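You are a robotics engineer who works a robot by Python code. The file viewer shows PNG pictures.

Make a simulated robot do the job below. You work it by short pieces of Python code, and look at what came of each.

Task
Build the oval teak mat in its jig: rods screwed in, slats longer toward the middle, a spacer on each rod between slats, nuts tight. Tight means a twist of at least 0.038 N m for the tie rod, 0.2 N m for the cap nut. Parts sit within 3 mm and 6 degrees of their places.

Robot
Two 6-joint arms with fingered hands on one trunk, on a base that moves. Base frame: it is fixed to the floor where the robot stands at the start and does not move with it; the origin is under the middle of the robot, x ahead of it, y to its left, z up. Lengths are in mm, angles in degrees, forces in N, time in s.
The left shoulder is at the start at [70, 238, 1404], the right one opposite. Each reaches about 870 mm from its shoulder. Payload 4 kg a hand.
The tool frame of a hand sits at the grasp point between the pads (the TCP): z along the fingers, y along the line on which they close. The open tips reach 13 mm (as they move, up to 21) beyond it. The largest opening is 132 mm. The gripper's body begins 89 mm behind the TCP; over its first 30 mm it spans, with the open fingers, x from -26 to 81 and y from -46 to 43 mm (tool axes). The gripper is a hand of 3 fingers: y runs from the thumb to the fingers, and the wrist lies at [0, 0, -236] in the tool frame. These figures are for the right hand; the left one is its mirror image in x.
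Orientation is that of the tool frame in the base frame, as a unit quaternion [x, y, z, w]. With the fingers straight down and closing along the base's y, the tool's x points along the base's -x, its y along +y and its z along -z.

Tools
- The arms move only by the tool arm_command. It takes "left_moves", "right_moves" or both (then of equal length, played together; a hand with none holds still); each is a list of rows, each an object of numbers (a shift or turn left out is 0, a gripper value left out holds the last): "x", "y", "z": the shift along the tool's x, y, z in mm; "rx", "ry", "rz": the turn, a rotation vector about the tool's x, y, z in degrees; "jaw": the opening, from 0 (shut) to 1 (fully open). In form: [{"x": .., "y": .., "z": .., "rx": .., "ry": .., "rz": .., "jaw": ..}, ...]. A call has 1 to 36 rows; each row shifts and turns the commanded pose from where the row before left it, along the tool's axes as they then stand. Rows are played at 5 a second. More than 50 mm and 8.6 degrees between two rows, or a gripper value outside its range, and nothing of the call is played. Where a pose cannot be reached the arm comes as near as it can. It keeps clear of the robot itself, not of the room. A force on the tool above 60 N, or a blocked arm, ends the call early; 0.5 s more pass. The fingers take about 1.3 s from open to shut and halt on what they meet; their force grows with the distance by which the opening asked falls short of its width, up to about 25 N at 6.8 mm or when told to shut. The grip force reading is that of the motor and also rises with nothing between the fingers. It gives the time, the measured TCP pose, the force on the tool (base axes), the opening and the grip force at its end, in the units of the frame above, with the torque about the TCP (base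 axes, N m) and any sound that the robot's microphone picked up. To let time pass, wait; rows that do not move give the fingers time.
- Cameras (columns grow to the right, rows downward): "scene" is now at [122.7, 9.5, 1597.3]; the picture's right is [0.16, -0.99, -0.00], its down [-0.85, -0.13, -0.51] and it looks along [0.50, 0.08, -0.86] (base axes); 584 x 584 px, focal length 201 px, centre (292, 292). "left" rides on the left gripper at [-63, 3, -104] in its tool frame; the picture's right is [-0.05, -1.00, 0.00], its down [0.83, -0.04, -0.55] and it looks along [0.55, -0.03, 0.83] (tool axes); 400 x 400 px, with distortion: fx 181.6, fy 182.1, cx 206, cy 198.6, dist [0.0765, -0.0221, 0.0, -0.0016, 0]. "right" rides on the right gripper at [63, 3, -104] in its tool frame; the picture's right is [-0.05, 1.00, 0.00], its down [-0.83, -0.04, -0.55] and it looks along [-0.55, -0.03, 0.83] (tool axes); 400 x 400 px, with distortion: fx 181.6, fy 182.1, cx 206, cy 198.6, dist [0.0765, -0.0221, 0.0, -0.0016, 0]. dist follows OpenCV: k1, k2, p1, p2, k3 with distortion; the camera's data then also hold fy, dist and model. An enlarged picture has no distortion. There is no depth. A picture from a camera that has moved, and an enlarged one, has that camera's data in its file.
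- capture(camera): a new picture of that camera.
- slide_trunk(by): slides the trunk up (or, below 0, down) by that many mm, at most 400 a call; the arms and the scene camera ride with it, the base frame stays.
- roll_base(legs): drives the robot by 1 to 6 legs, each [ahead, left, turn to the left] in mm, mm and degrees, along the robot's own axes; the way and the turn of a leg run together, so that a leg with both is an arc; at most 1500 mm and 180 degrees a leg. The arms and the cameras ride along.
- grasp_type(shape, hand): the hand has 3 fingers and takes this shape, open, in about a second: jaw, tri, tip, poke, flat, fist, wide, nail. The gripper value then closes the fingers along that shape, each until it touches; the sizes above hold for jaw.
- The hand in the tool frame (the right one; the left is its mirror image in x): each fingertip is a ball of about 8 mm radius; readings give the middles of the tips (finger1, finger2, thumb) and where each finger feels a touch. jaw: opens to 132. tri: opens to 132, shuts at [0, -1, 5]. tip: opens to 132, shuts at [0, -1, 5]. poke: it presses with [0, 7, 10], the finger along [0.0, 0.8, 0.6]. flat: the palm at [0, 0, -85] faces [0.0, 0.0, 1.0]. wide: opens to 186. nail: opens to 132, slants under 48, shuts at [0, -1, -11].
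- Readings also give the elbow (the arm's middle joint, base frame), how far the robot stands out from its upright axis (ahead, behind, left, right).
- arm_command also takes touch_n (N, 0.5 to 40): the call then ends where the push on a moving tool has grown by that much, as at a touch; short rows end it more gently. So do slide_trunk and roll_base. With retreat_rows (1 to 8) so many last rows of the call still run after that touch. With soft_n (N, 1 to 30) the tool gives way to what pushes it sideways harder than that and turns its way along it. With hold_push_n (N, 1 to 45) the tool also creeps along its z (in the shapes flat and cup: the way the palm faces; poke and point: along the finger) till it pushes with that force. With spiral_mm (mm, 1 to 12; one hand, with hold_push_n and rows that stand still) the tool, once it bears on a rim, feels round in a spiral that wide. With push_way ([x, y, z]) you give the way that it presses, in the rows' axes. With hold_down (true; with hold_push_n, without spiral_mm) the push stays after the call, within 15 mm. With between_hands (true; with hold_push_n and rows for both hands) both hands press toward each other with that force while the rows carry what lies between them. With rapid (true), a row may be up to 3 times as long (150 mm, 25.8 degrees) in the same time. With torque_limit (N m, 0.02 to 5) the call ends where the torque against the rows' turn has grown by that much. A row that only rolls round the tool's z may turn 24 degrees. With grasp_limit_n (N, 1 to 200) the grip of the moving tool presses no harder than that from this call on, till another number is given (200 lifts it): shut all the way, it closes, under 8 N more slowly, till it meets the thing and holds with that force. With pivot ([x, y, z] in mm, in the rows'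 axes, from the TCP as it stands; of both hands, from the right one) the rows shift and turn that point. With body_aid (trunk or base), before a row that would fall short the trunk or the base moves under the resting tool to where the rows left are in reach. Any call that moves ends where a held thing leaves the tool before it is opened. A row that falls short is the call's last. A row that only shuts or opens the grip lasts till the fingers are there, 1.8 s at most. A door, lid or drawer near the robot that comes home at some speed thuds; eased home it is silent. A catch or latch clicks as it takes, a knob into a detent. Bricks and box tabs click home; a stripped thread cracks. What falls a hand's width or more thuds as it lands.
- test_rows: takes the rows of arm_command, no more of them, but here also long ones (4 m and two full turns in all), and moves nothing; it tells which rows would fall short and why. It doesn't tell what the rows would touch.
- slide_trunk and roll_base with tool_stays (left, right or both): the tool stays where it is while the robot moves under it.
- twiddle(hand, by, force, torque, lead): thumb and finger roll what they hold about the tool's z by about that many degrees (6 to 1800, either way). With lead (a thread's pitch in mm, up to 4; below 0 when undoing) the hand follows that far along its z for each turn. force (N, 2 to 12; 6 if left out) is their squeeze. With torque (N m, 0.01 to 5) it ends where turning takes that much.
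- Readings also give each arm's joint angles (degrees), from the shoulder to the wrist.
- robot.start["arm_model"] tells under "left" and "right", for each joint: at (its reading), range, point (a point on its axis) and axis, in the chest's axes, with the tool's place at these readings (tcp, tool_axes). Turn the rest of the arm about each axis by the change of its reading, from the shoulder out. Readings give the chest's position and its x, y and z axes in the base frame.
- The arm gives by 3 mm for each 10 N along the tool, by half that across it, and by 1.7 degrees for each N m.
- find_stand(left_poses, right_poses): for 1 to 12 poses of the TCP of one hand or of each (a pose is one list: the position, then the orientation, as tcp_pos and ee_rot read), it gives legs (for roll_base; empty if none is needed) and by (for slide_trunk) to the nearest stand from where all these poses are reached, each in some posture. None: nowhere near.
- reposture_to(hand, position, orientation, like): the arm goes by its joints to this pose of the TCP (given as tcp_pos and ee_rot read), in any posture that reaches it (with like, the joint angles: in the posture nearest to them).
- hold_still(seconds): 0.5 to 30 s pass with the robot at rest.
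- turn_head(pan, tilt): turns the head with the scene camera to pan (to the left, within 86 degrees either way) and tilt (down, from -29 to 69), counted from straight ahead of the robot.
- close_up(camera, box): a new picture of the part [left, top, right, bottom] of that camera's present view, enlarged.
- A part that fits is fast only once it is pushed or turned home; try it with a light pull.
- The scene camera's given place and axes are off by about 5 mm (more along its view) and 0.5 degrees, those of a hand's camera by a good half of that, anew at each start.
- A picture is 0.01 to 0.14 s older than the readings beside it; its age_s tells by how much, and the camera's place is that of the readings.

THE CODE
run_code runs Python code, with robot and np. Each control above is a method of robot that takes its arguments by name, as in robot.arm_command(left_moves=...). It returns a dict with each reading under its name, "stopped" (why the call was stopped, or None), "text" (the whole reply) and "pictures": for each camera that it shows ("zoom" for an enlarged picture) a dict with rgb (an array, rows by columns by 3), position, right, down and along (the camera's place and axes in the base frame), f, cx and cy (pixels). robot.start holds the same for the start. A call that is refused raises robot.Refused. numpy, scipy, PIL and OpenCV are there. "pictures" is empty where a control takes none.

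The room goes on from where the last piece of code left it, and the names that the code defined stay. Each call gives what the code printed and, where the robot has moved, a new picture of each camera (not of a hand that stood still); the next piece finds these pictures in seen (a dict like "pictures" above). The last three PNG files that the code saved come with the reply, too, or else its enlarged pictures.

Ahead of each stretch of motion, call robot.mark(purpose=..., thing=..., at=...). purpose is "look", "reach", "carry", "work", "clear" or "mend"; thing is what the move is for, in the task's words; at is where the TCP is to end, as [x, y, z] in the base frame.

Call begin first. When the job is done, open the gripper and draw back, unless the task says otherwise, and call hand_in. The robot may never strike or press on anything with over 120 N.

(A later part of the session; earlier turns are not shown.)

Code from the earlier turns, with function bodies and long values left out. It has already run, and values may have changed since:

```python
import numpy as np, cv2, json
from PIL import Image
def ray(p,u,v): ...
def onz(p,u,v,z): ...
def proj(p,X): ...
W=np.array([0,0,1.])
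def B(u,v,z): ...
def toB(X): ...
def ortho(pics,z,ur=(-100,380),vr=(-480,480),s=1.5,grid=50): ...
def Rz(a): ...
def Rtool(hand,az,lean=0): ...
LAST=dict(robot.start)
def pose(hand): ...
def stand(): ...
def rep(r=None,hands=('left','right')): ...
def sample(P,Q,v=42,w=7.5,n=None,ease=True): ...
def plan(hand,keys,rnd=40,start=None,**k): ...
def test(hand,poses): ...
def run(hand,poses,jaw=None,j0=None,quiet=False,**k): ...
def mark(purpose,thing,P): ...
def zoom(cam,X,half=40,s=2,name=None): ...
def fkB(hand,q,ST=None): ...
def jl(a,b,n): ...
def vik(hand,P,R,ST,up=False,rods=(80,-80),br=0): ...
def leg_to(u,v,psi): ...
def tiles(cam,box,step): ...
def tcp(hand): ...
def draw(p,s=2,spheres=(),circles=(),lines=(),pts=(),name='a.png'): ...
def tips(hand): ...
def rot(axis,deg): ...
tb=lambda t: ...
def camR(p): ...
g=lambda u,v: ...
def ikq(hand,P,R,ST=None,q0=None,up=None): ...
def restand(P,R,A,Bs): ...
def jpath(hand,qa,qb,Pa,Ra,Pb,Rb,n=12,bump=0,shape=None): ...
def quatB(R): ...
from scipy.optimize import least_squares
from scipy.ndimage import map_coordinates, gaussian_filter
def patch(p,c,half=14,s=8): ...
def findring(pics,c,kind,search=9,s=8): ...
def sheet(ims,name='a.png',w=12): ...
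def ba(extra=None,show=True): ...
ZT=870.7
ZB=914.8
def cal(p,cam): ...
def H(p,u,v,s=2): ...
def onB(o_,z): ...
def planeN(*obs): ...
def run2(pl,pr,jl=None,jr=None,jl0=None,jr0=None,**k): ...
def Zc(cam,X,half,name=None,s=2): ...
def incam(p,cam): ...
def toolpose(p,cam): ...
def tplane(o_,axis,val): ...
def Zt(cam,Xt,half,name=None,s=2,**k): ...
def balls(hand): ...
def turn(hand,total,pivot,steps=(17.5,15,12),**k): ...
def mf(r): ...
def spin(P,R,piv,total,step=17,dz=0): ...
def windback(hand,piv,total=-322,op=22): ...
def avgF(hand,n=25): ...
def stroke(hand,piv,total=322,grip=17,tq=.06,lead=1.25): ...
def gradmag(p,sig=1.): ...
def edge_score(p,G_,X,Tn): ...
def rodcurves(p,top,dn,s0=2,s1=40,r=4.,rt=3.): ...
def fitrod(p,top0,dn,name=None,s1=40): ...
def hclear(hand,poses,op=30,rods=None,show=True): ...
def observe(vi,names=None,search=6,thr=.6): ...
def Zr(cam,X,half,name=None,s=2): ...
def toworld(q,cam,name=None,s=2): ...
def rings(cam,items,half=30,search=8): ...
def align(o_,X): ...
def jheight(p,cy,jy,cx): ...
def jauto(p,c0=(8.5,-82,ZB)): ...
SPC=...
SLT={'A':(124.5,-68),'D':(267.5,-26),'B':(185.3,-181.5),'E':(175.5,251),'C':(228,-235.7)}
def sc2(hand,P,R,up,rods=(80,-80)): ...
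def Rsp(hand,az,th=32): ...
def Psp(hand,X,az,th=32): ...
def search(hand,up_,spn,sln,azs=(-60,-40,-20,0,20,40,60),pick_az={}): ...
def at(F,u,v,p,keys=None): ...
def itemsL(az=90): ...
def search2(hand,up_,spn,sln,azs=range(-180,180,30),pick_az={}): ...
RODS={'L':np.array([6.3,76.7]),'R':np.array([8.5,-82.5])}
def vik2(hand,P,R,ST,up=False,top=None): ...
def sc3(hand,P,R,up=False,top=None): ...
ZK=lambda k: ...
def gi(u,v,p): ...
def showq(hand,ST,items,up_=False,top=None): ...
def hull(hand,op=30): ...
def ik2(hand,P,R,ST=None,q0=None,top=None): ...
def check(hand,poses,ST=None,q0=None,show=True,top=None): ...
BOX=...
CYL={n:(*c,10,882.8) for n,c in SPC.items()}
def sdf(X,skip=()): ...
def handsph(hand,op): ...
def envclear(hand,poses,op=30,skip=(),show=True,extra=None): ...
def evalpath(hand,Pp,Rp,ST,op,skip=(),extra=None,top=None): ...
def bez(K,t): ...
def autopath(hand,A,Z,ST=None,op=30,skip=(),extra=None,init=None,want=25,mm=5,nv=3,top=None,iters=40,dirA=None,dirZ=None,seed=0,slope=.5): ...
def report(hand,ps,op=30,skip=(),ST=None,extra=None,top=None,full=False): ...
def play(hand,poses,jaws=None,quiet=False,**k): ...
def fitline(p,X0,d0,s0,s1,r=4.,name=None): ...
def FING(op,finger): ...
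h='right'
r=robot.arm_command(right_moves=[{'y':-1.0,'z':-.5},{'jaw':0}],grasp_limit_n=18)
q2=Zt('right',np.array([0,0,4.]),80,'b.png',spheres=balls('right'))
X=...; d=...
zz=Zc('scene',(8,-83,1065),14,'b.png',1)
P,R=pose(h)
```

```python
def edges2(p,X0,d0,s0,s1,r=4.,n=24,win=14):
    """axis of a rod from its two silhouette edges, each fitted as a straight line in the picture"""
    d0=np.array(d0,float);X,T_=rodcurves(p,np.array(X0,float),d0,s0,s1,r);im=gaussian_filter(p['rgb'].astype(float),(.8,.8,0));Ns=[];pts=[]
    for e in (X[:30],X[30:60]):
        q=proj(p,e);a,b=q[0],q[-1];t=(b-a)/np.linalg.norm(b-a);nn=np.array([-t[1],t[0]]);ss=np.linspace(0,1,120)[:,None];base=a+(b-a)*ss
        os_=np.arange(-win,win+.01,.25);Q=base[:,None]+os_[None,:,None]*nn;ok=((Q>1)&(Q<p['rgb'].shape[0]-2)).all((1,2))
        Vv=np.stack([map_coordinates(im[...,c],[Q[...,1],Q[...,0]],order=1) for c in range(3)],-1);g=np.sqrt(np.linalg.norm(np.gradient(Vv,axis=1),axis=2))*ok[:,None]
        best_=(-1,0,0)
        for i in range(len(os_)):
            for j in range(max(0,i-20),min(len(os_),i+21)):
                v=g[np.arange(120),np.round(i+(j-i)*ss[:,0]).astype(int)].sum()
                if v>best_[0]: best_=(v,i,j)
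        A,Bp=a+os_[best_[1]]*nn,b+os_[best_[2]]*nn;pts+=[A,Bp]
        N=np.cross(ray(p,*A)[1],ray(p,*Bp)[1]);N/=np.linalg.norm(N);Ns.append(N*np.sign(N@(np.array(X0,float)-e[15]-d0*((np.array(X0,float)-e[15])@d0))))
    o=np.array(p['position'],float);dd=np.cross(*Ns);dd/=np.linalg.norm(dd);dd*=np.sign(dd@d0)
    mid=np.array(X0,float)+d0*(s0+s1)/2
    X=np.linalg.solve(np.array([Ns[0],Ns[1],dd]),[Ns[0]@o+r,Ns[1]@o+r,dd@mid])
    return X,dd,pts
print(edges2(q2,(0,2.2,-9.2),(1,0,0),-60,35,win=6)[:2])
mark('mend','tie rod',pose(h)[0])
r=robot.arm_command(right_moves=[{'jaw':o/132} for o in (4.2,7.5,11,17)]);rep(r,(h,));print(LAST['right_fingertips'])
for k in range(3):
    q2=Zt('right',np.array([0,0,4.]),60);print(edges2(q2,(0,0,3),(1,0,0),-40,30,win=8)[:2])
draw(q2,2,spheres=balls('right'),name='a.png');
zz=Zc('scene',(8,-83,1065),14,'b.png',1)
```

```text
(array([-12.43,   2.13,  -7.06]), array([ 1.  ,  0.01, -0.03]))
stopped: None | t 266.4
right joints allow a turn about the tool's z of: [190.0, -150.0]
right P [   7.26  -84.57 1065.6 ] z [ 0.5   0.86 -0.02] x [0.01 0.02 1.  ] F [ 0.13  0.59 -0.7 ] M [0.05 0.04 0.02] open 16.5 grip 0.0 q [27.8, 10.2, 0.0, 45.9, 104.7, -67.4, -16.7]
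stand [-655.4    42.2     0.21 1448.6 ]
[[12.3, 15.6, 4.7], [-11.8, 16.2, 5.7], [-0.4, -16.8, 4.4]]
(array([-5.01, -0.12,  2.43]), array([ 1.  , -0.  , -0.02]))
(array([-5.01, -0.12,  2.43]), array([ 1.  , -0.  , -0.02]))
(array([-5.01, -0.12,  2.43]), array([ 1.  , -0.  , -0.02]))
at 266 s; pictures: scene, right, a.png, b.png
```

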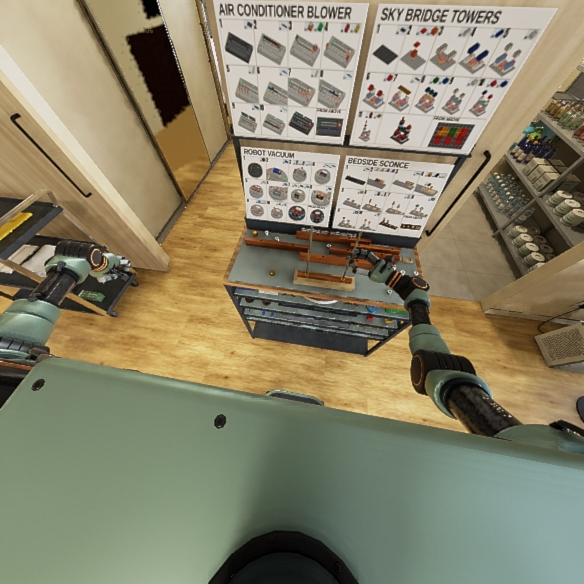

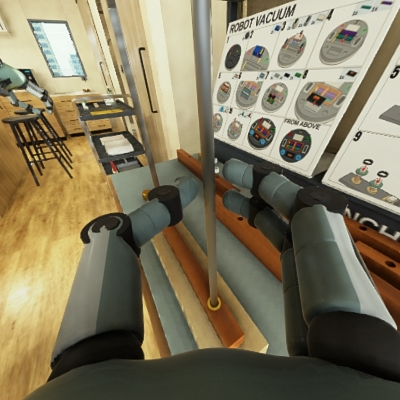

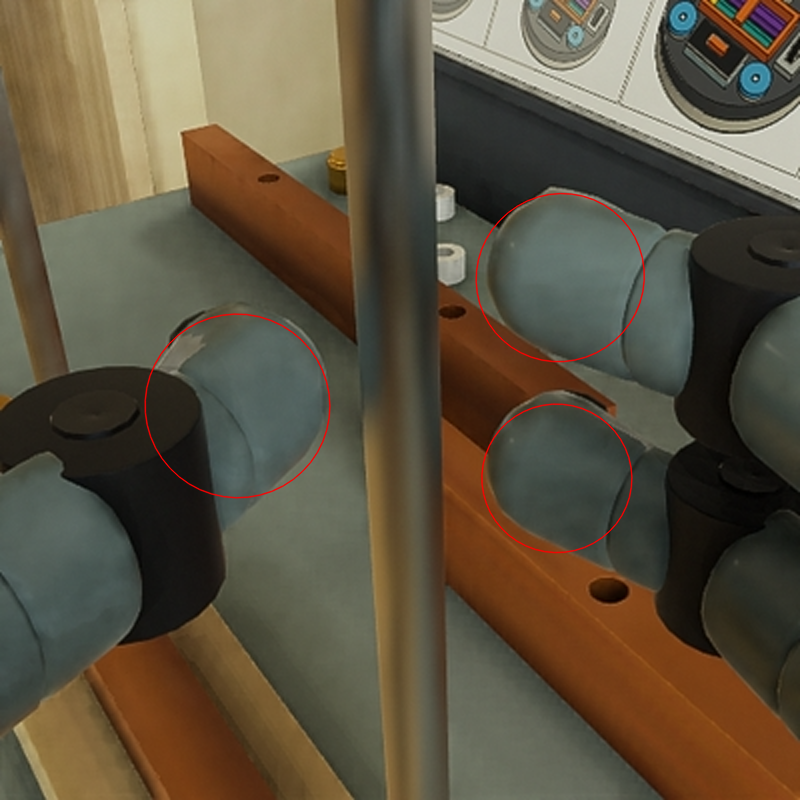

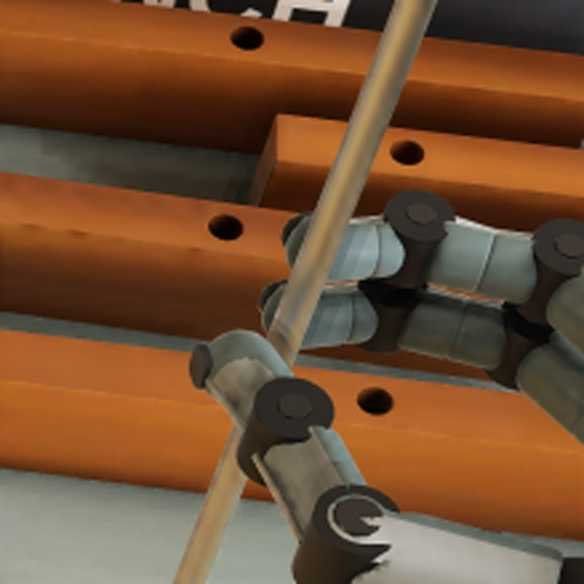

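```python
P,R=pose(h);mark('reach','tie rod',P-R[:,2]*4.5)
r=robot.arm_command(right_moves=[{'z':-4.5},{},{'jaw':0}],grasp_limit_n=6);rep(r,(h,));print(r.get('right_touch'),LAST['right_fingertips'])
q2=Zt('right',np.array([0,0,4.]),60,'a.png',spheres=balls('right'));print(edges2(q2,(0,0,6),(1,0,0),-40,30,win=8)[:2])
zz=Zc('scene',(8,-83,1065),14,'b.png',1)
```

```text
stopped: None | t 268.2
right joints allow a turn about the tool's z of: [190.0, -150.0]
right P [   3.98  -88.75 1065.3 ] z [ 0.5   0.86 -0.02] x [0.01 0.02 1.  ] F [0.35 0.61 0.6 ] M [-0.02 -0.01  0.  ] open 6.0 grip 5.7 q [27.2, 10.6, 0.0, 46.8, 105.0, -67.6, -16.4]
stand [-655.4    42.2     0.21 1448.6 ]
[[11.8, 4.1, 4.0], [-12.1, 3.8, 5.2], [-0.2, -3.3, 4.4]] [[12.3, 10.2, 5.1], [-11.8, 10.5, 4.3], [0.1, -10.8, 3.9]]
(array([-4.98,  0.51,  6.84]), array([ 1.  , -0.  , -0.02]))
at 268 s; pictures: scene, right, a.png, b.png
```

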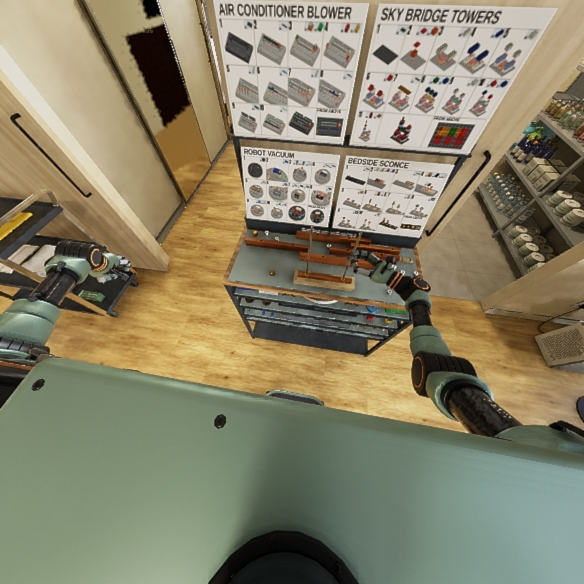

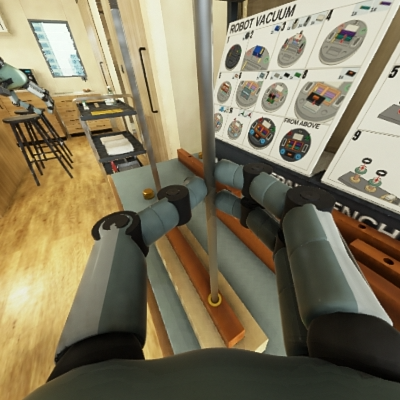

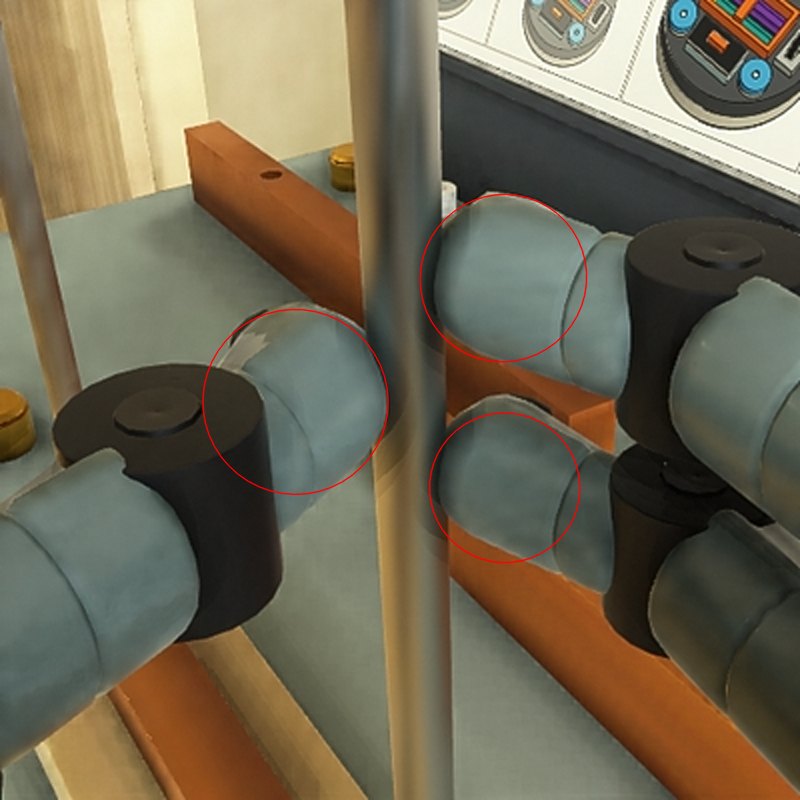

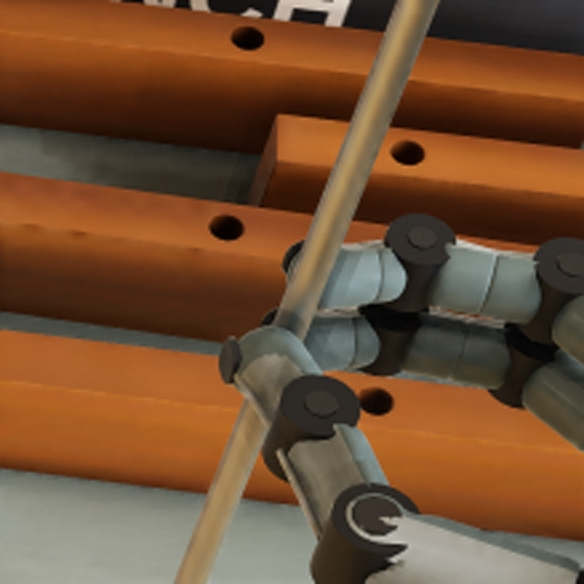

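```python
mark('work','tie rod',pose(h)[0])
r=robot.arm_command(right_moves=[{'jaw':0},{'jaw':0}],grasp_limit_n=20);rep(r,(h,));print(r.get('right_touch'),LAST['right_fingertips'])
q2=Zt('right',np.array([0,0,4.]),60,'a.png',spheres=balls('right'));print(edges2(q2,(0,0,6),(1,0,0),-40,30,win=8)[:2])
```

```text
stopped: None | t 268.8
right joints allow a turn about the tool's z of: [190.0, -150.0]
right P [   3.96  -89.07 1065.4 ] z [ 0.5   0.86 -0.02] x [0.01 0.02 1.  ] F [-0.11 -0.28 -0.7 ] M [-0.04 -0.01  0.02] open 4.4 grip 19.9 q [27.2, 10.6, 0.0, 46.8, 105.0, -67.6, -16.4]
stand [-655.4    42.2     0.21 1448.6 ]
[[11.2, 4.4, 4.2], [-10.9, 4.5, 4.7], [0.1, -4.4, 4.9]] [[12.6, 9.0, 5.1], [-11.8, 8.6, 5.0], [-0.2, -9.1, 2.8]]
(array([-4.98,  0.56,  6.84]), array([ 1.  ,  0.  , -0.02]))
at 269 s; pictures: scene, a.png
```

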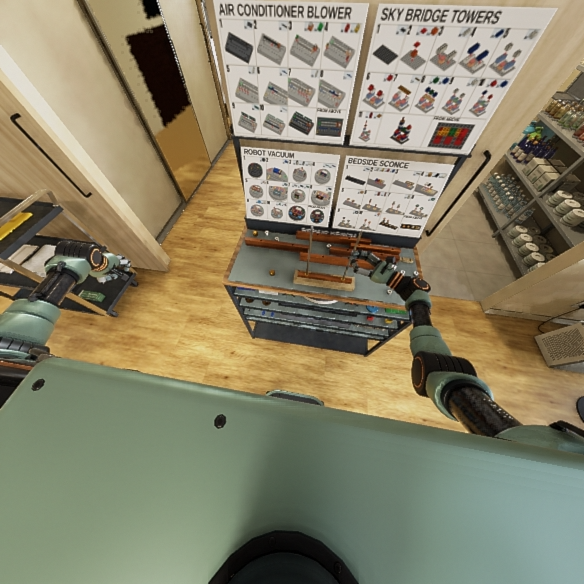

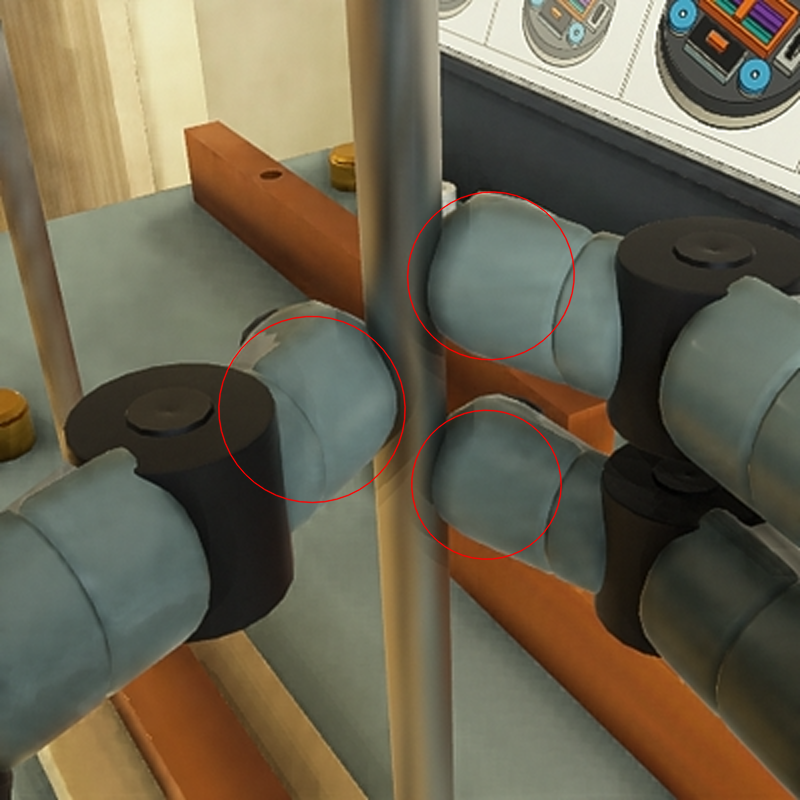

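```python
r=robot.arm_command(right_moves=[{'rx':-2.5}]*10,pivot=[0,.3,5.],torque_limit=0.06);rep(r,(h,));print(r.get('right_touch'),LAST['right_fingertips'])
q2=Zt('right',np.array([0,0,4.]),60,'a.png',spheres=balls('right'));print(edges2(q2,(0,0,6),(1,0,0),-40,30,win=8)[:2])
print(jauto(Zr('right',(7,-83,920),20,'b.png',1)))
```

```text
stopped: stopped in row 6 (right hand): the torque grew by the amount asked; the commanded pose is now the measured one | t 271.1
right joints allow a turn about the tool's z of: [180.0, -160.0] stopped in row 6 (right hand): the torque grew by the amount asked; the commanded pose is now the measured one
right P [   4.52  -88.75 1065.4 ] z [ 0.64  0.77 -0.02] x [0.01 0.02 1.  ] F [-0.21  0.84  0.4 ] M [0.02 0.02 0.03] open 3.9 grip 20.1 q [18.4, 9.1, 0.0, 60.5, 105.0, -54.8, -12.8]
stand [-655.5    42.24    0.21 1448.6 ]
[[12.1, 3.9, 5.2], [-10.7, 4.7, 5.0], [-0.3, -3.8, 5.4]] [[12.5, 9.8, 5.5], [-11.8, 8.6, 5.0], [-0.2, -9.1, 2.8]]
(array([-4.97,  0.74,  7.88]), array([ 1.  ,  0.01, -0.02]))
(0.4, array([  9.5 , -83.21]))
at 271 s; pictures: scene, right, a.png, b.png
```

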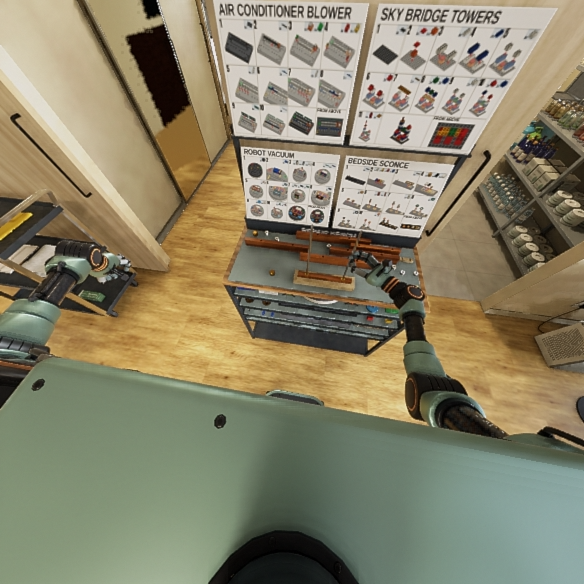

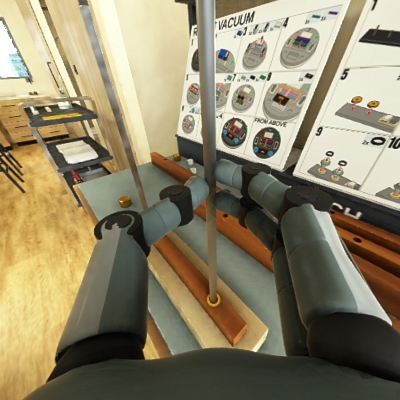

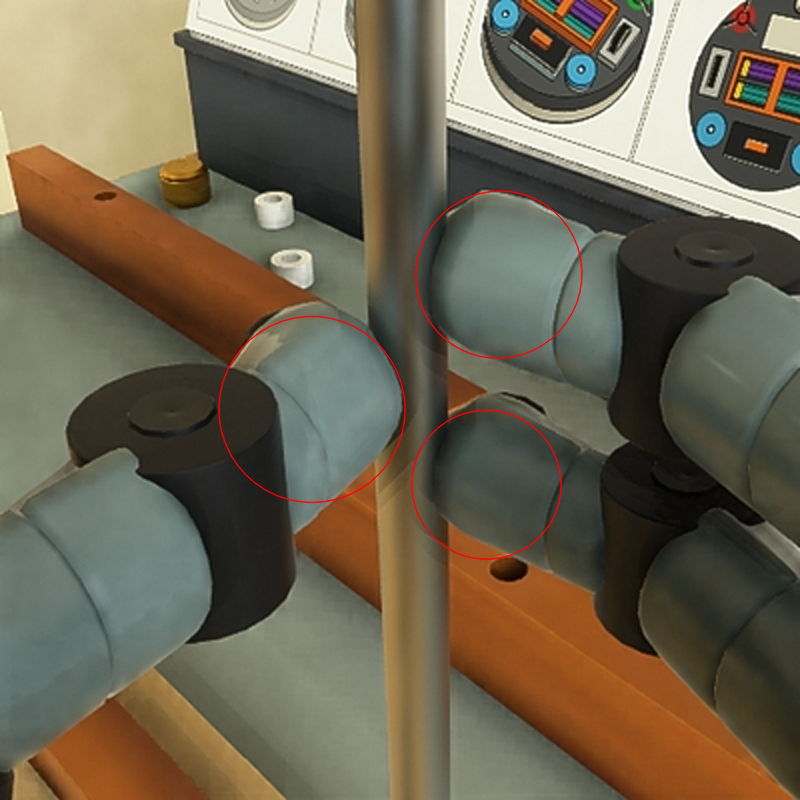

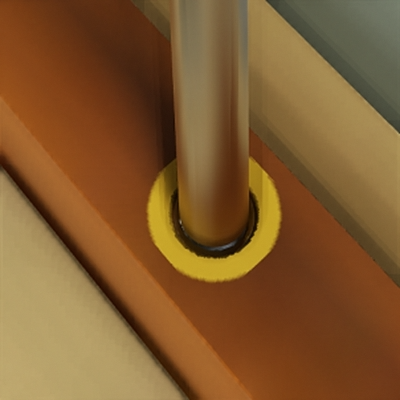

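```python
rr=robot.capture(camera='right');print([k for k in rr.keys()])
```

```text
['stopped', 'text', 'taken', 'pictures']
at 271 s; pictures: none, as the robot has not moved
```

```python
h='right';S0=stand();P,R=pose(h)
Pk=np.array([S0[0]+420,S0[1]-360,1030.]);Rk=Rsp(h,-25)
k1=P-R[:,2]*18
ps=[(P,R),(k1,R)]+sample(*autopath(h,(k1,R),(Pk,Rk),op=22,dirA=-R[:,2]*60,nv=2,iters=25))
report(h,ps[1:],22,full=True);test(h,ps)
```

```text
[[  -7 -103 1066   17   10   62  106  -55  -12   24  112   15]
 [ -13 -109 1066   16   12   65  103  -56  -11   26  118   22]
 [ -24 -122 1065   15   14   69   97  -57   -8   28  129   34]
 [ -37 -134 1064   14   17   74   91  -59   -7   31  141   49]
 [ -49 -147 1062   12   19   78   86  -62   -5   30  152   63]
 [ -62 -159 1059   11   22   82   81  -64   -5   29  162   79]
 [ -75 -171 1057   10   24   86   77  -66   -4   28  172   95]
 [ -88 -183 1054    8   26   91   72  -68   -4   27  181  111]
 [-101 -196 1052    7   27   95   67  -70   -5   26  190  127]
 [-114 -208 1049    5   29   99   63  -73   -5   26  198  144]
 [-128 -220 1047    3   30  103   58  -75   -6   25  204  161]
 [-141 -232 1045    1   31  107   53  -77   -8   24  210  176]
 [-154 -245 1043   -1   32  111   48  -79   -9   24  214  192]
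 [-168 -257 1041   -3   33  114   42  -80  -11   24  211  205]
 [-181 -269 1039   -6   33  118   36  -82  -14   24  202  211]
 [-195 -281 1037   -9   33  121   30  -83  -17   23  192  219]
 [-208 -293 1035  -12   32  124   23  -83  -20   20  181  227]
 [-221 -305 1032  -15   31  126   15  -83  -24   18  169  235]
 [-231 -314 1031  -18   30  128    9  -82  -28   16  161  242]
 [-235 -318 1030  -19   29  129    6  -81  -29   15  157  246]]
20 rows; margin 15.3 (row 19), arm 112, hand 15 (row 0), jump 7 end q [-19.  29.   0. 129.   6. -81. -29.]
every row is in reach
right fingertips at the last pose, as now bent (base frame): [[347.0, -388.0, 1019.0], [365.0, -398.0, 1031.0], [349.0, -411.0, 1024.0]]
at 271 s; pictures: scene
```

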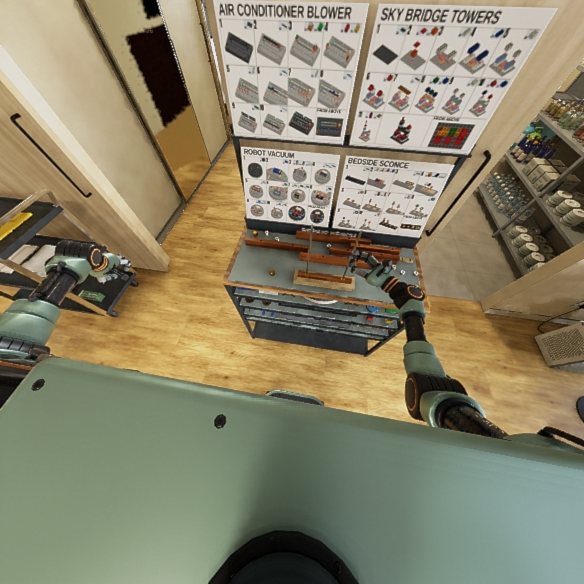

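```python
mark('clear','tie rod',Pk)
r=play(h,ps,{0:28},grasp_limit_n=20)
TSa=[cal(t_,'scene') for t_ in tiles('scene',[215,222,430,310],97)]
o_=ortho(TSa,910.8,ur=(-70,320),vr=(-470,470),s=1.5);Image.fromarray(o_).save('a.png')
print(rings('scene',{n:((*c,882.8),'spacer') for n,c in SPC.items()}))
print(rings('scene',{'iL':((*RODS['L'],ZB),'insert'),'iR':((*RODS['R'],ZB),'insert'),'E1':((174,171,910.8),'hole'),'E2':((177,331,910.8),'hole')}))
```

```text
stopped: None | t 277.1
right joints allow a turn about the tool's z of: [200.0, -140.0]
right P [-235.93 -318.56 1028.6 ] z [ 0.48 -0.22 -0.85] x [-0.59  0.63 -0.5 ] F [ 0.65 -0.26  0.5 ] M [-0.01 -0.03  0.  ] open 27.9 grip 0.2 q [-20.8, 31.2, 0.0, 129.2, 7.7, -80.0, -27.4]
stand [-655.4    42.2     0.21 1449.6 ]
{'s1': (array([  -1.7 , -296.66,  882.8 ]), np.float64(0.76)), 's2': (array([ 123.01, -426.95,  882.8 ]), np.float64(0.78)), 's3': (array([ 118.44, -365.89,  882.8 ]), np.float64(0.74)), 's4': (array([ 145.91, -328.73,  882.8 ]), np.float64(0.81)), 's5': (array([ 134.54, -275.57,  882.8 ]), np.float64(0.76)), 's6': (array([ 154.8 , -193.54,  882.8 ]), np.float64(0.07)), 's7': (array([225.46, -11.61, 882.8 ]), np.float64(0.73)), 's8': (array([230.8, 263.2, 882.8]), np.float64(0.67)), 's9': (array([265.7 , 325.34, 882.8 ]), np.float64(0.72)), 's10': (array([202.14, 339.16, 882.8 ]), np.float64(0.4))}
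{'iL': (array([  6.05,  76.79, 914.8 ]), np.float64(0.63)), 'iR': (array([  7.16, -83.2 , 914.8 ]), np.float64(0.7)), 'E1': (array([174.46, 168.99, 910.8 ]), np.float64(0.7)), 'E2': (array([175.51, 328.88, 910.8 ]), np.float64(0.65))}
at 277 s; pictures: scene, right, a.png
```

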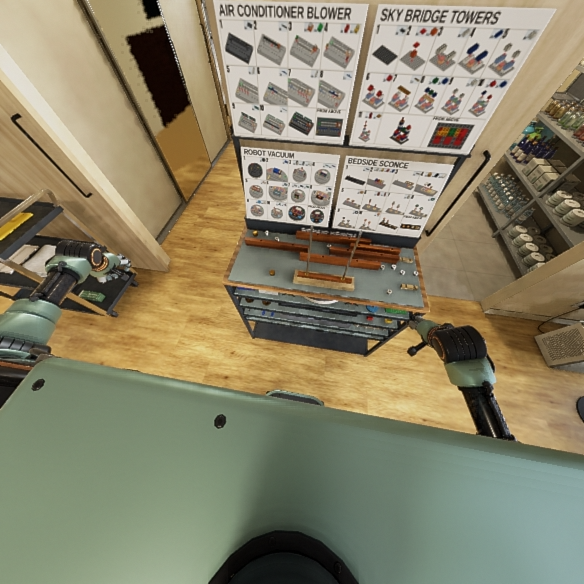

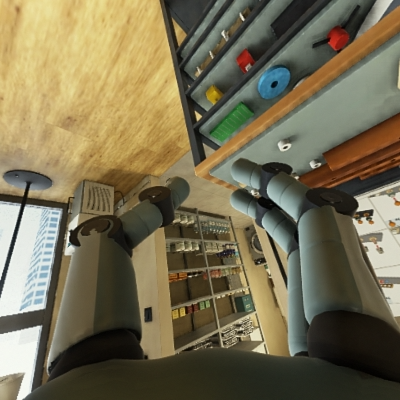

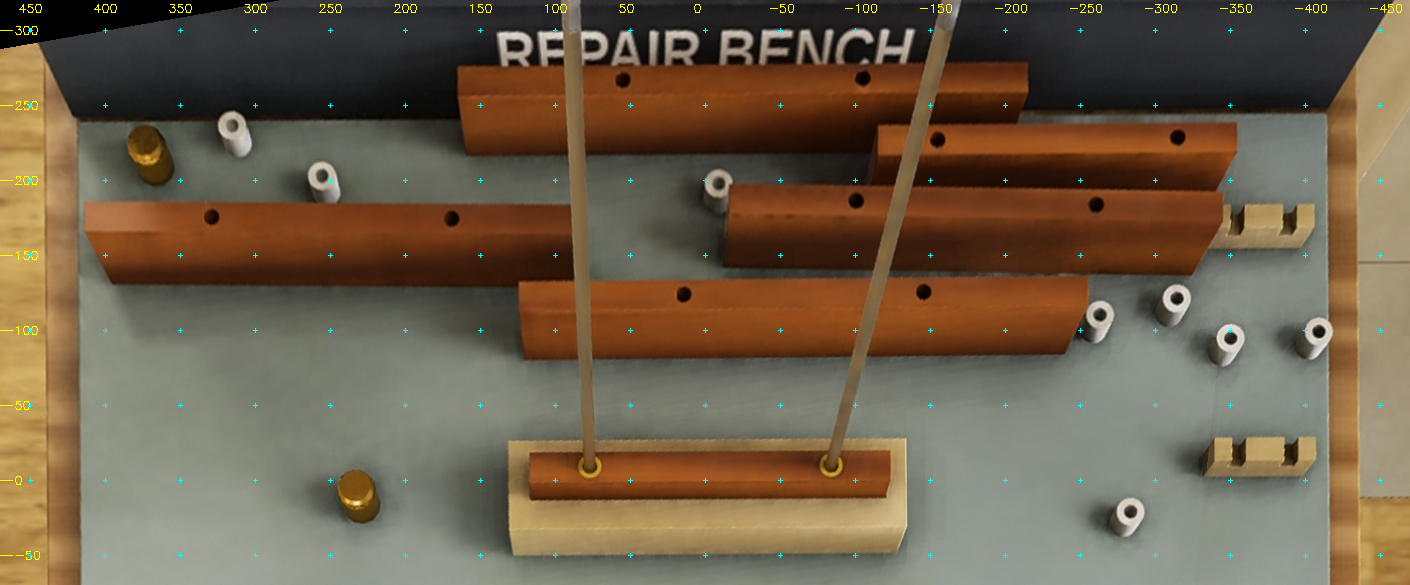

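```python
RODS={'L':np.array([6.1,76.8]),'R':np.array([7.2,-83.2])};SPC['s10']=(202.1,339.2);CYL['s10']=(202.1,339.2,10,882.8);BOX['E']=(175,249,-.4,166.5,10,ZT,910.8);SLT['E']=(175,249)
def legs_via(stands):
    s=stand()[:3].copy();L=[];tr=[]
    for (u,v,psi) in stands:
        d=Rz(s[2]).T@np.array([u-s[0],v-s[1],0]);th=np.radians(psi-s[2])+1e-9
        Af=lambda t:np.array([[np.sin(th*t),np.cos(th*t)-1],[1-np.cos(th*t),np.sin(th*t)]])/th
        a=np.linalg.solve(Af(1),d[:2]);L.append([float(a[0]),float(a[1]),float(np.degrees(th))])
        for t in np.linspace(0,1,9)[1:]: tr.append(np.r_[s[:2]+Rz(s[2])[:2,:2]@Af(t)@a,s[2]+np.degrees(th)*t])
        s=np.array([u,v,psi],float)
    return L,np.array(tr)
def sweep(tr,ops=(28,28)):
    S0=stand()
    for hd,op in zip(('left','right'),ops):
        pp=[restand(*pose(hd),S0,np.r_[t,S0[3]]) for t in tr];print(hd,np.array([p for p,_ in pp])[1::2,:2].round().tolist());envclear(hd,pp,op)
    cs=np.array([[t[:2]+Rz(t[2])[:2,:2]@np.array(c) for c in ((240,200),(240,-200),(-240,200),(-240,-200))] for t in tr]).reshape(-1,2)
    far=cs[np.abs(cs[:,1])>430];print('base u range',cs[:,0].min().round(),cs[:,0].max().round(),'min u beside',far[:,0].min().round() if len(far) else None)
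L_,tr=legs_via([(-600,235,-33),(-621,402,-66)]);print(L_);sweep(tr)
```

```text
[[-1.284088215046024, 203.42968181911752, -33.21093497808842], [-142.58891511657302, 93.7801653958624, -32.99999994270422]]
left [[-76.0, 756.0], [25.0, 716.0], [118.0, 661.0], [202.0, 594.0], [231.0, 515.0], [249.0, 433.0], [254.0, 349.0], [247.0, 266.0]]
  clear [('wall', (42.7, 11, 12)), ('strip', (80.7, 29, 13)), ('E', (111.9, 20, 15)), ('n1', (115.3, 29, 13))]
right [[-289.0, -325.0], [-343.0, -323.0], [-396.0, -314.0], [-447.0, -297.0], [-539.0, -273.0], [-627.0, -236.0], [-708.0, -187.0], [-782.0, -127.0]]
  clear [('s1', (265.6, 20, 0)), ('jig', (293.8, 14, 0)), ('rest1', (294.3, 20, 0)), ('rodR', (308.5, 26, 0))]
base u range -931.0 -290.0 min u beside -922.0
at 277 s; pictures: none, as the robot has not moved
```

```python
L_,tr=legs_via([(-592,255,-37),(-623,401,-66)]);sweep(tr)
mark('reach','spacer',(240,264,1025))
r=robot.roll_base(legs=L_);rep(r)
```

```text
left [[-65.0, 752.0], [45.0, 703.0], [145.0, 638.0], [233.0, 557.0], [250.0, 485.0], [258.0, 412.0], [256.0, 338.0], [245.0, 265.0]]
  clear [('wall', (37.2, 11, 11)), ('strip', (79.4, 29, 12)), ('E', (111.0, 20, 15)), ('n1', (115.3, 29, 12))]
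right [[-297.0, -325.0], [-359.0, -322.0], [-419.0, -309.0], [-476.0, -286.0], [-560.0, -262.0], [-640.0, -227.0], [-715.0, -182.0], [-784.0, -128.0]]
  clear [('s1', (268.9, 20, 0)), ('jig', (296.8, 14, 0)), ('rest1', (297.6, 20, 0)), ('rodR', (311.8, 26, 0))]
base u range -932.0 -280.0 min u beside -918.0
stopped: stopped in leg 2: the robot was blocked (the scanner: something stands in the base's way); the commanded pose is now the measured one | t 284.5
stops so far: 1 stopped in leg 2: the robot was blocked (the scanner: something stands in the base's way); the commanded pose is now the measured one
left P [ 253.43  343.35 1024.9 ] z [ 0.53 -0.08 -0.84] x [0.84 0.2  0.51] F [-1.24 -0.15  0.  ] M [-0.01 -0.04  0.02] open 28.7 grip 0.1 q [2.8, 59.1, 0.0, 68.3, 39.8, -55.2, -31.6]
right P [-719.21 -173.16 1028.6 ] z [ 0.06 -0.53 -0.85] x [ 0.23  0.83 -0.5 ] F [-0.28  0.11 -0.5 ] M [0.   0.01 0.03] open 27.9 grip 0.0 q [-20.6, 30.9, 0.0, 129.0, 7.6, -80.1, -27.6]
stand [-624.72  369.11  -58.69 1450.2 ]
at 285 s; pictures: scene, right, left
```

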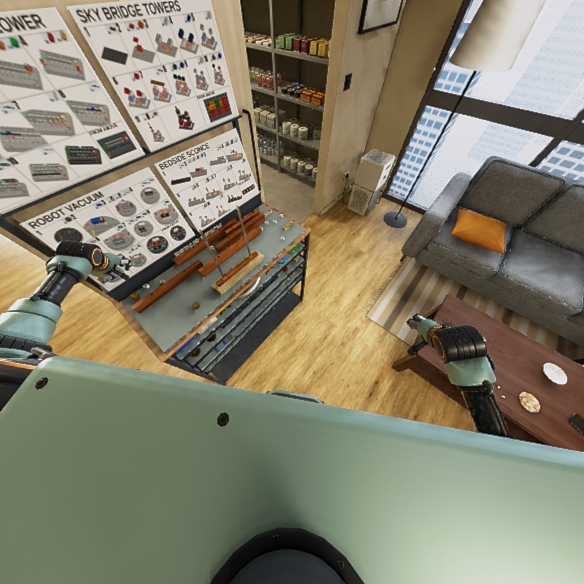

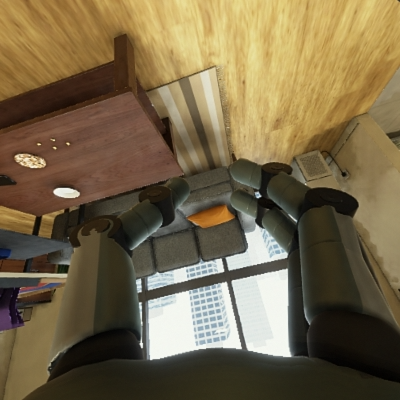

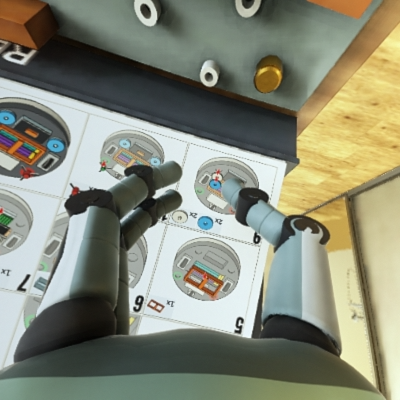

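```python
print(rings('left',{n:((*SPC[n],882.8),'spacer') for n in ('s8','s9','s10')}))
print(rings('scene',{n:((*SPC[n],882.8),'spacer') for n in ('s8','s9','s10')}))
pw=Zr('left',(262,345,880),70,'a.png')
pf=toworld(incam(robot.capture(camera='left')['pictures']['left'],'left'),'left')
o_=ortho([pf,pw],ZT,ur=(180,330),vr=(230,440),s=5,grid=10);Image.fromarray(o_).save('b.png')
showq('left',(*stand()[:3],1490),{'jt':((7,-26,1228),Rtool('left',-90))});showq('left',(*stand()[:3],1300),{'jb':((7,-26,962),Rtool('left',-90)),'E':((175,226,902),Rtool('left',-90))})
```

```text
{'s8': (array([232.79, 259.79, 882.8 ]), np.float64(0.85)), 's9': (array([267.5 , 322.23, 882.8 ]), np.float64(0.81)), 's10': None}
{'s8': (array([229.83, 261.77, 882.8 ]), np.float64(0.7)), 's9': (array([264.5 , 323.76, 882.8 ]), np.float64(0.75)), 's10': (array([199.26, 331.07, 882.8 ]), np.float64(0.18))}
jt         [  63   10   48    5 -112 -129] m3 (other -11) c205
jb         [  58   10   44    5 -102 -129] m13 (other -11) c18
E          [  46   40   39   26  -92 -151] m10 (other 10) c163
at 285 s; pictures: a.png, b.png
```

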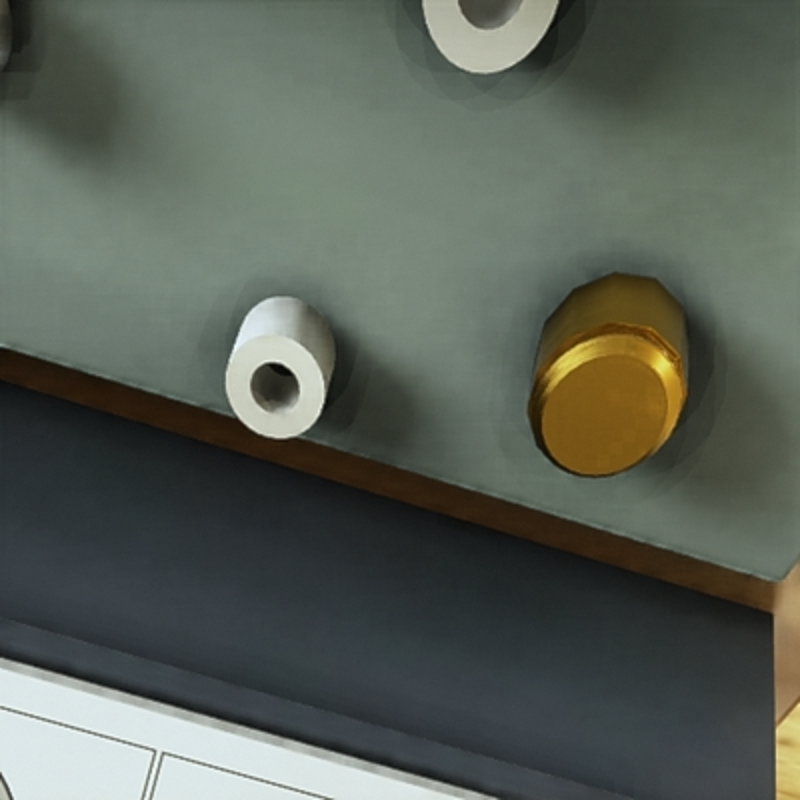

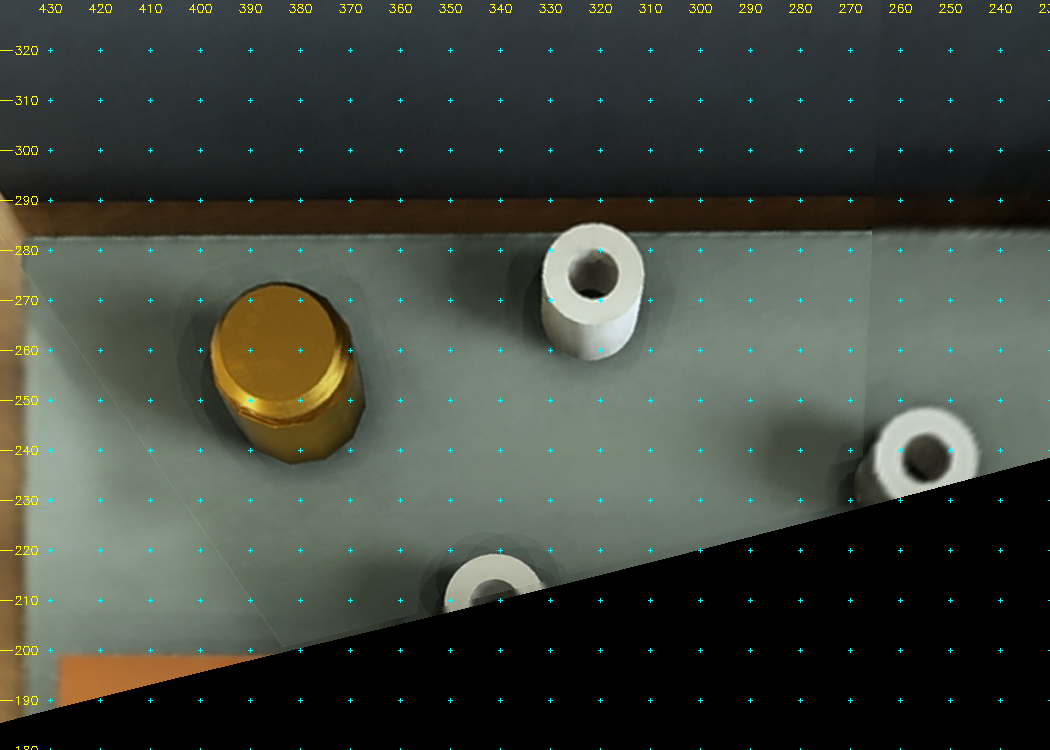

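```python
SPC['s9']=(267.5,322.2);SPC['s8']=(232.8,259.8);SPC['s10']=(203,339.5)
for n in ('s8','s9','s10'): CYL[n]=(*SPC[n],10,882.8)
CYL['n1']=(251.5,381,14,892);BOX['strip']=(306.5,0,0,480,14.5,ZT,935)
for a in range(-50,1,5):
    Pq,Rq=Psp('left',(*SPC['s9'],880),a);print(a,envclear('left',[(Pq,Rq)],28,skip=('s9',),show=False)[:3],ik2('left',Pq,Rq,(*stand()[:3],1375))[1].round())
```

```text
-50 [('strip', (-2.2, 29, 0)), ('wall', (11.7, 37, 0)), ('n1', (13.6, 33, 0))] -99.0
-45 [('strip', (-0.7, 29, 0)), ('n1', (10.6, 33, 0)), ('E', (15.7, 0, 0))] -2.0
-40 [('strip', (1.0, 29, 0)), ('n1', (8.0, 33, 0)), ('E', (15.7, 0, 0))] 4.0
-35 [('strip', (2.7, 29, 0)), ('n1', (5.8, 33, 0)), ('E', (15.7, 0, 0))] 7.0
-30 [('n1', (4.1, 33, 0)), ('strip', (4.5, 29, 0)), ('E', (15.7, 0, 0))] 10.0
-25 [('n1', (3.0, 33, 0)), ('strip', (3.8, 11, 0)), ('E', (15.9, 0, 0))] 11.0
-20 [('strip', (2.0, 11, 0)), ('n1', (2.4, 33, 0)), ('E', (16.2, 0, 0))] 12.0
-15 [('strip', (0.2, 11, 0)), ('n1', (2.2, 33, 0)), ('E', (16.4, 0, 0))] 13.0
-10 [('strip', (-1.4, 11, 0)), ('n1', (2.5, 33, 0)), ('E', (16.4, 0, 0))] 13.0
-5 [('strip', (-2.9, 11, 0)), ('n1', (3.3, 33, 0)), ('wall', (14.1, 17, 0))] 13.0
0 [('strip', (-4.2, 11, 0)), ('n1', (4.6, 33, 0)), ('wall', (11.0, 17, 0))] 13.0
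at 285 s; pictures: none, as the robot has not moved
```

```python
h='left';Pq,Rq=Psp(h,(*SPC['s9'],907),-28);mark('reach','spacer',Pq)
r=robot.slide_trunk(by=-75);rep(r,(h,))
ps=plan(h,[(Pq,Rq)],v=30,w=5);report(h,ps,28);envclear(h,ps,28)
r=play(h,ps)
def ringT(hand,c,kind='spacer',half=30,search=6,name=None):
    p=Zr(hand,c,half);r=findring([p],np.array(c,float),kind,search)
    if name: Image.fromarray(cv2.resize(r[2],None,fx=2,fy=2)).save(name)
    return r[0],round(float(r[1]),2)
print(ringT(h,(*SPC['s9'],882.8),name='a.png'))
```

```text
stopped: None | t 286.0
stops so far: 1
left P [253.01 343.09 951.1 ] z [ 0.53 -0.08 -0.84] x [0.84 0.2  0.51] F [ 0.39  0.17 -0.5 ] M [ 0.   -0.05  0.02] open 28.7 grip 0.1 q [2.8, 59.2, 0.0, 68.4, 39.8, -55.3, -31.5]
stand [-624.72  369.11  -58.69 1372.9 ]
6 rows; margin 11.2 (row 0), arm 170, hand 5 (row 5), jump 9 end q [ 16.  52.   0.  47.  53. -47. -74.]
  clear [('strip', (5.0, 11, 5)), ('wall', (7.1, 11, 2)), ('s9', (18.2, 29, 5)), ('n1', (23.4, 30, 5))]
stopped: None | t 287.8
left joints allow a turn about the tool's z of: [100.0, -240.0] stops so far: 1
left P [269.74 323.19 912.9 ] z [ 0.47 -0.25 -0.85] x [ 0.86 -0.09  0.5 ] F [0.09 0.5  0.3 ] M [-0.   -0.01  0.  ] open 28.7 grip 0.0 q [13.1, 53.4, 0.0, 50.4, 53.5, -46.6, -72.0]
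stand [-624.72  369.11  -58.69 1373.  ]
(array([266.23, 322.05, 882.8 ]), 0.69)
at 288 s; pictures: scene, right, left, a.png
```

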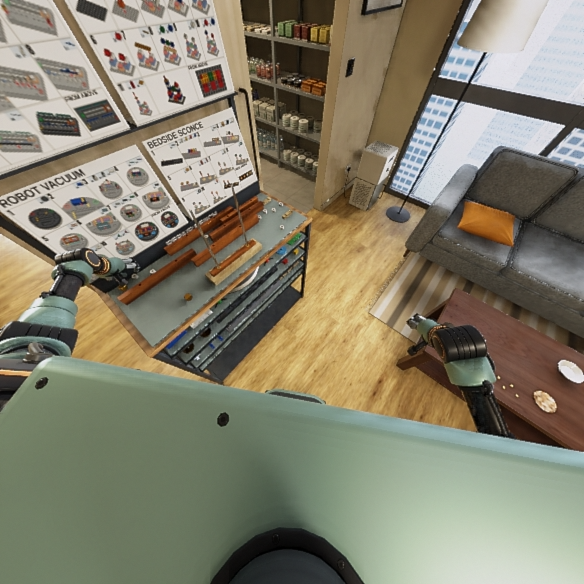

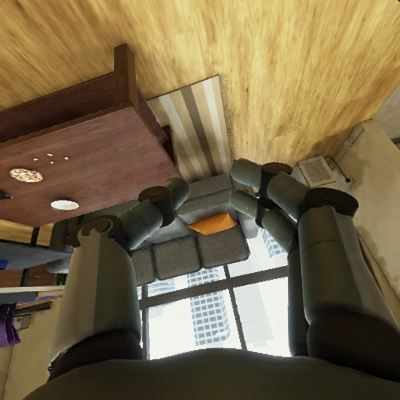

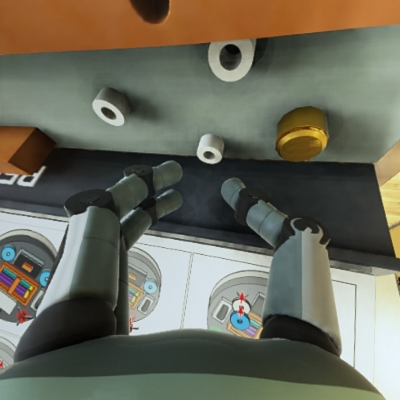

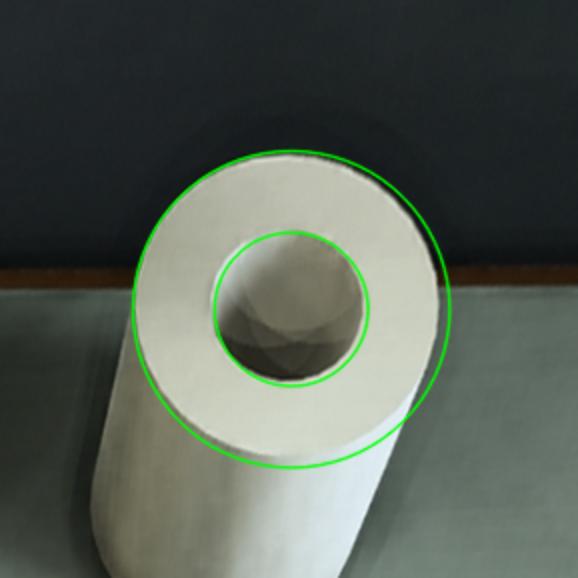

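```python
def circ_pts(c,n,r,N=72,a0=0,a1=360):
    n=np.array(n,float)/np.linalg.norm(n);a=np.cross(n,[.3,.5,.8]);a/=np.linalg.norm(a);b=np.cross(n,a);t=np.radians(np.linspace(a0,a1,N,endpoint=False))[:,None]
    return np.array(c,float)+r*(np.cos(t)*a+np.sin(t)*b),np.cos(t)*a+np.sin(t)*b
def ring_edges(p,c,n,r,sign,win=1.5,chan=None):
    """edge points near a circle; sign: +1 brighter outward"""
    X,Nn=circ_pts(c,n,r);ds=np.linspace(-win,win,41);Q=proj(p,(X[:,None]+ds[None,:,None]*Nn[:,None]).reshape(-1,3)).reshape(len(X),-1,2)
    im=p['rgb'].astype(float);f=gaussian_filter(im.mean(2) if chan is None else im@np.array(chan,float),.8);Vv=map_coordinates(f,[Q[...,1],Q[...,0]],order=1,mode='nearest')
    g=np.gradient(Vv,axis=1)*sign;i=g.argmax(1);w=g.max(1);ok=(i>1)&(i<39)&((Q>0)&(Q<im.shape[0]-1)).all((1,2))
    pts=[]
    for k in np.where(ok)[0]:
        lo,hi=max(0,i[k]-3),min(41,i[k]+4);ww=np.maximum(g[k,lo:hi]-.5*w[k],0);
        if ww.sum()>0: pts.append(np.r_[(Q[k,lo:hi]*ww[:,None]).sum(0)/ww.sum(),w[k]])
    pts=np.array(pts);return pts[pts[:,2]>.25*np.percentile(pts[:,2],80)]
def fitrings(p,c0,n,specs,freeR=False,freeN=False,name=None,fixdepth=False,chan=None,win=1.5):
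    """concentric circles [(r,sign)] with normal n, in the picture's frame; returns centre, radii, rms, normal"""
    c=np.array(c0,float);n0=np.array(n,float);n0/=np.linalg.norm(n0);nn=n0.copy();rs=np.array([s[0] for s in specs],float);o=np.array(p['position'],float)
    a=np.cross(n0,[.3,.5,.8]);a/=np.linalg.norm(a);b=np.cross(n0,a);x=np.zeros(5+len(rs));c00=c.copy();rs0=rs.copy()
    for w_ in (win,win*.6,win*.4):
        E_=[ring_edges(p,c,nn,r_,s[1],w_,chan) for r_,s in zip(rs,specs)];D=[np.array([ray(p,*e[:2])[1] for e in E1]) for E1 in E_]
        def unpack(x):
            nn=n0+(x[3]*a+x[4]*b if freeN else 0);nn=nn/np.linalg.norm(nn)
            return c00+x[0]*a+x[1]*b+(0 if (freeR or fixdepth) else x[2])*n0,nn,rs0+(x[5:] if freeR else 0)
        def res(x):
            c,nn,rs=unpack(x);return np.concatenate([np.linalg.norm(o+d*(((c-o)@nn)/(d@nn))[:,None]-c,axis=1)-r_ for d,r_ in zip(D,rs)]+[x*1e-3])
        s=least_squares(res,x,loss='cauchy',f_scale=.08);x=s.x;c,nn,rs=unpack(x)
    if name: draw(p,2,circles=[(c,nn,r_) for r_ in rs],name=name)
    return c,rs,float(np.median(np.abs(s.fun))),nn
pn=Zr('left',(*SPC['s9'],882.8),30)
for p_,c_ in ((pw,(267.5,322.2,882.8)),(pn,(266.4,322.3,882.8))):
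    for z_ in (881,882.8):
        c=toB(onz(p_,*proj(p_,B(*c_)),z_))
        f=fitrings(p_,B(*c),W,[(9.6,-1),(4.8,1)],freeR=True,name='a.png');print(z_,toB(f[0]),f[1],f[2])
print(toB(pw['position']),toB(pn['position']))
```

```text
881 [268.7  322.13 881.  ] [9.63 4.73] 0.06146592298013864
882.8 [267.55 322.26 882.8 ] [9.55 4.68] 0.06305216306256067
881 [268.59 321.66 881.  ] [9.65 4.82] 0.02372174257932924
882.8 [266.46 322.32 882.8 ] [9.46 4.72] 0.022879877107631508
[ 140.03  336.95 1083.1 ] [161.12 355.13 971.79]
at 288 s; pictures: a.png
```

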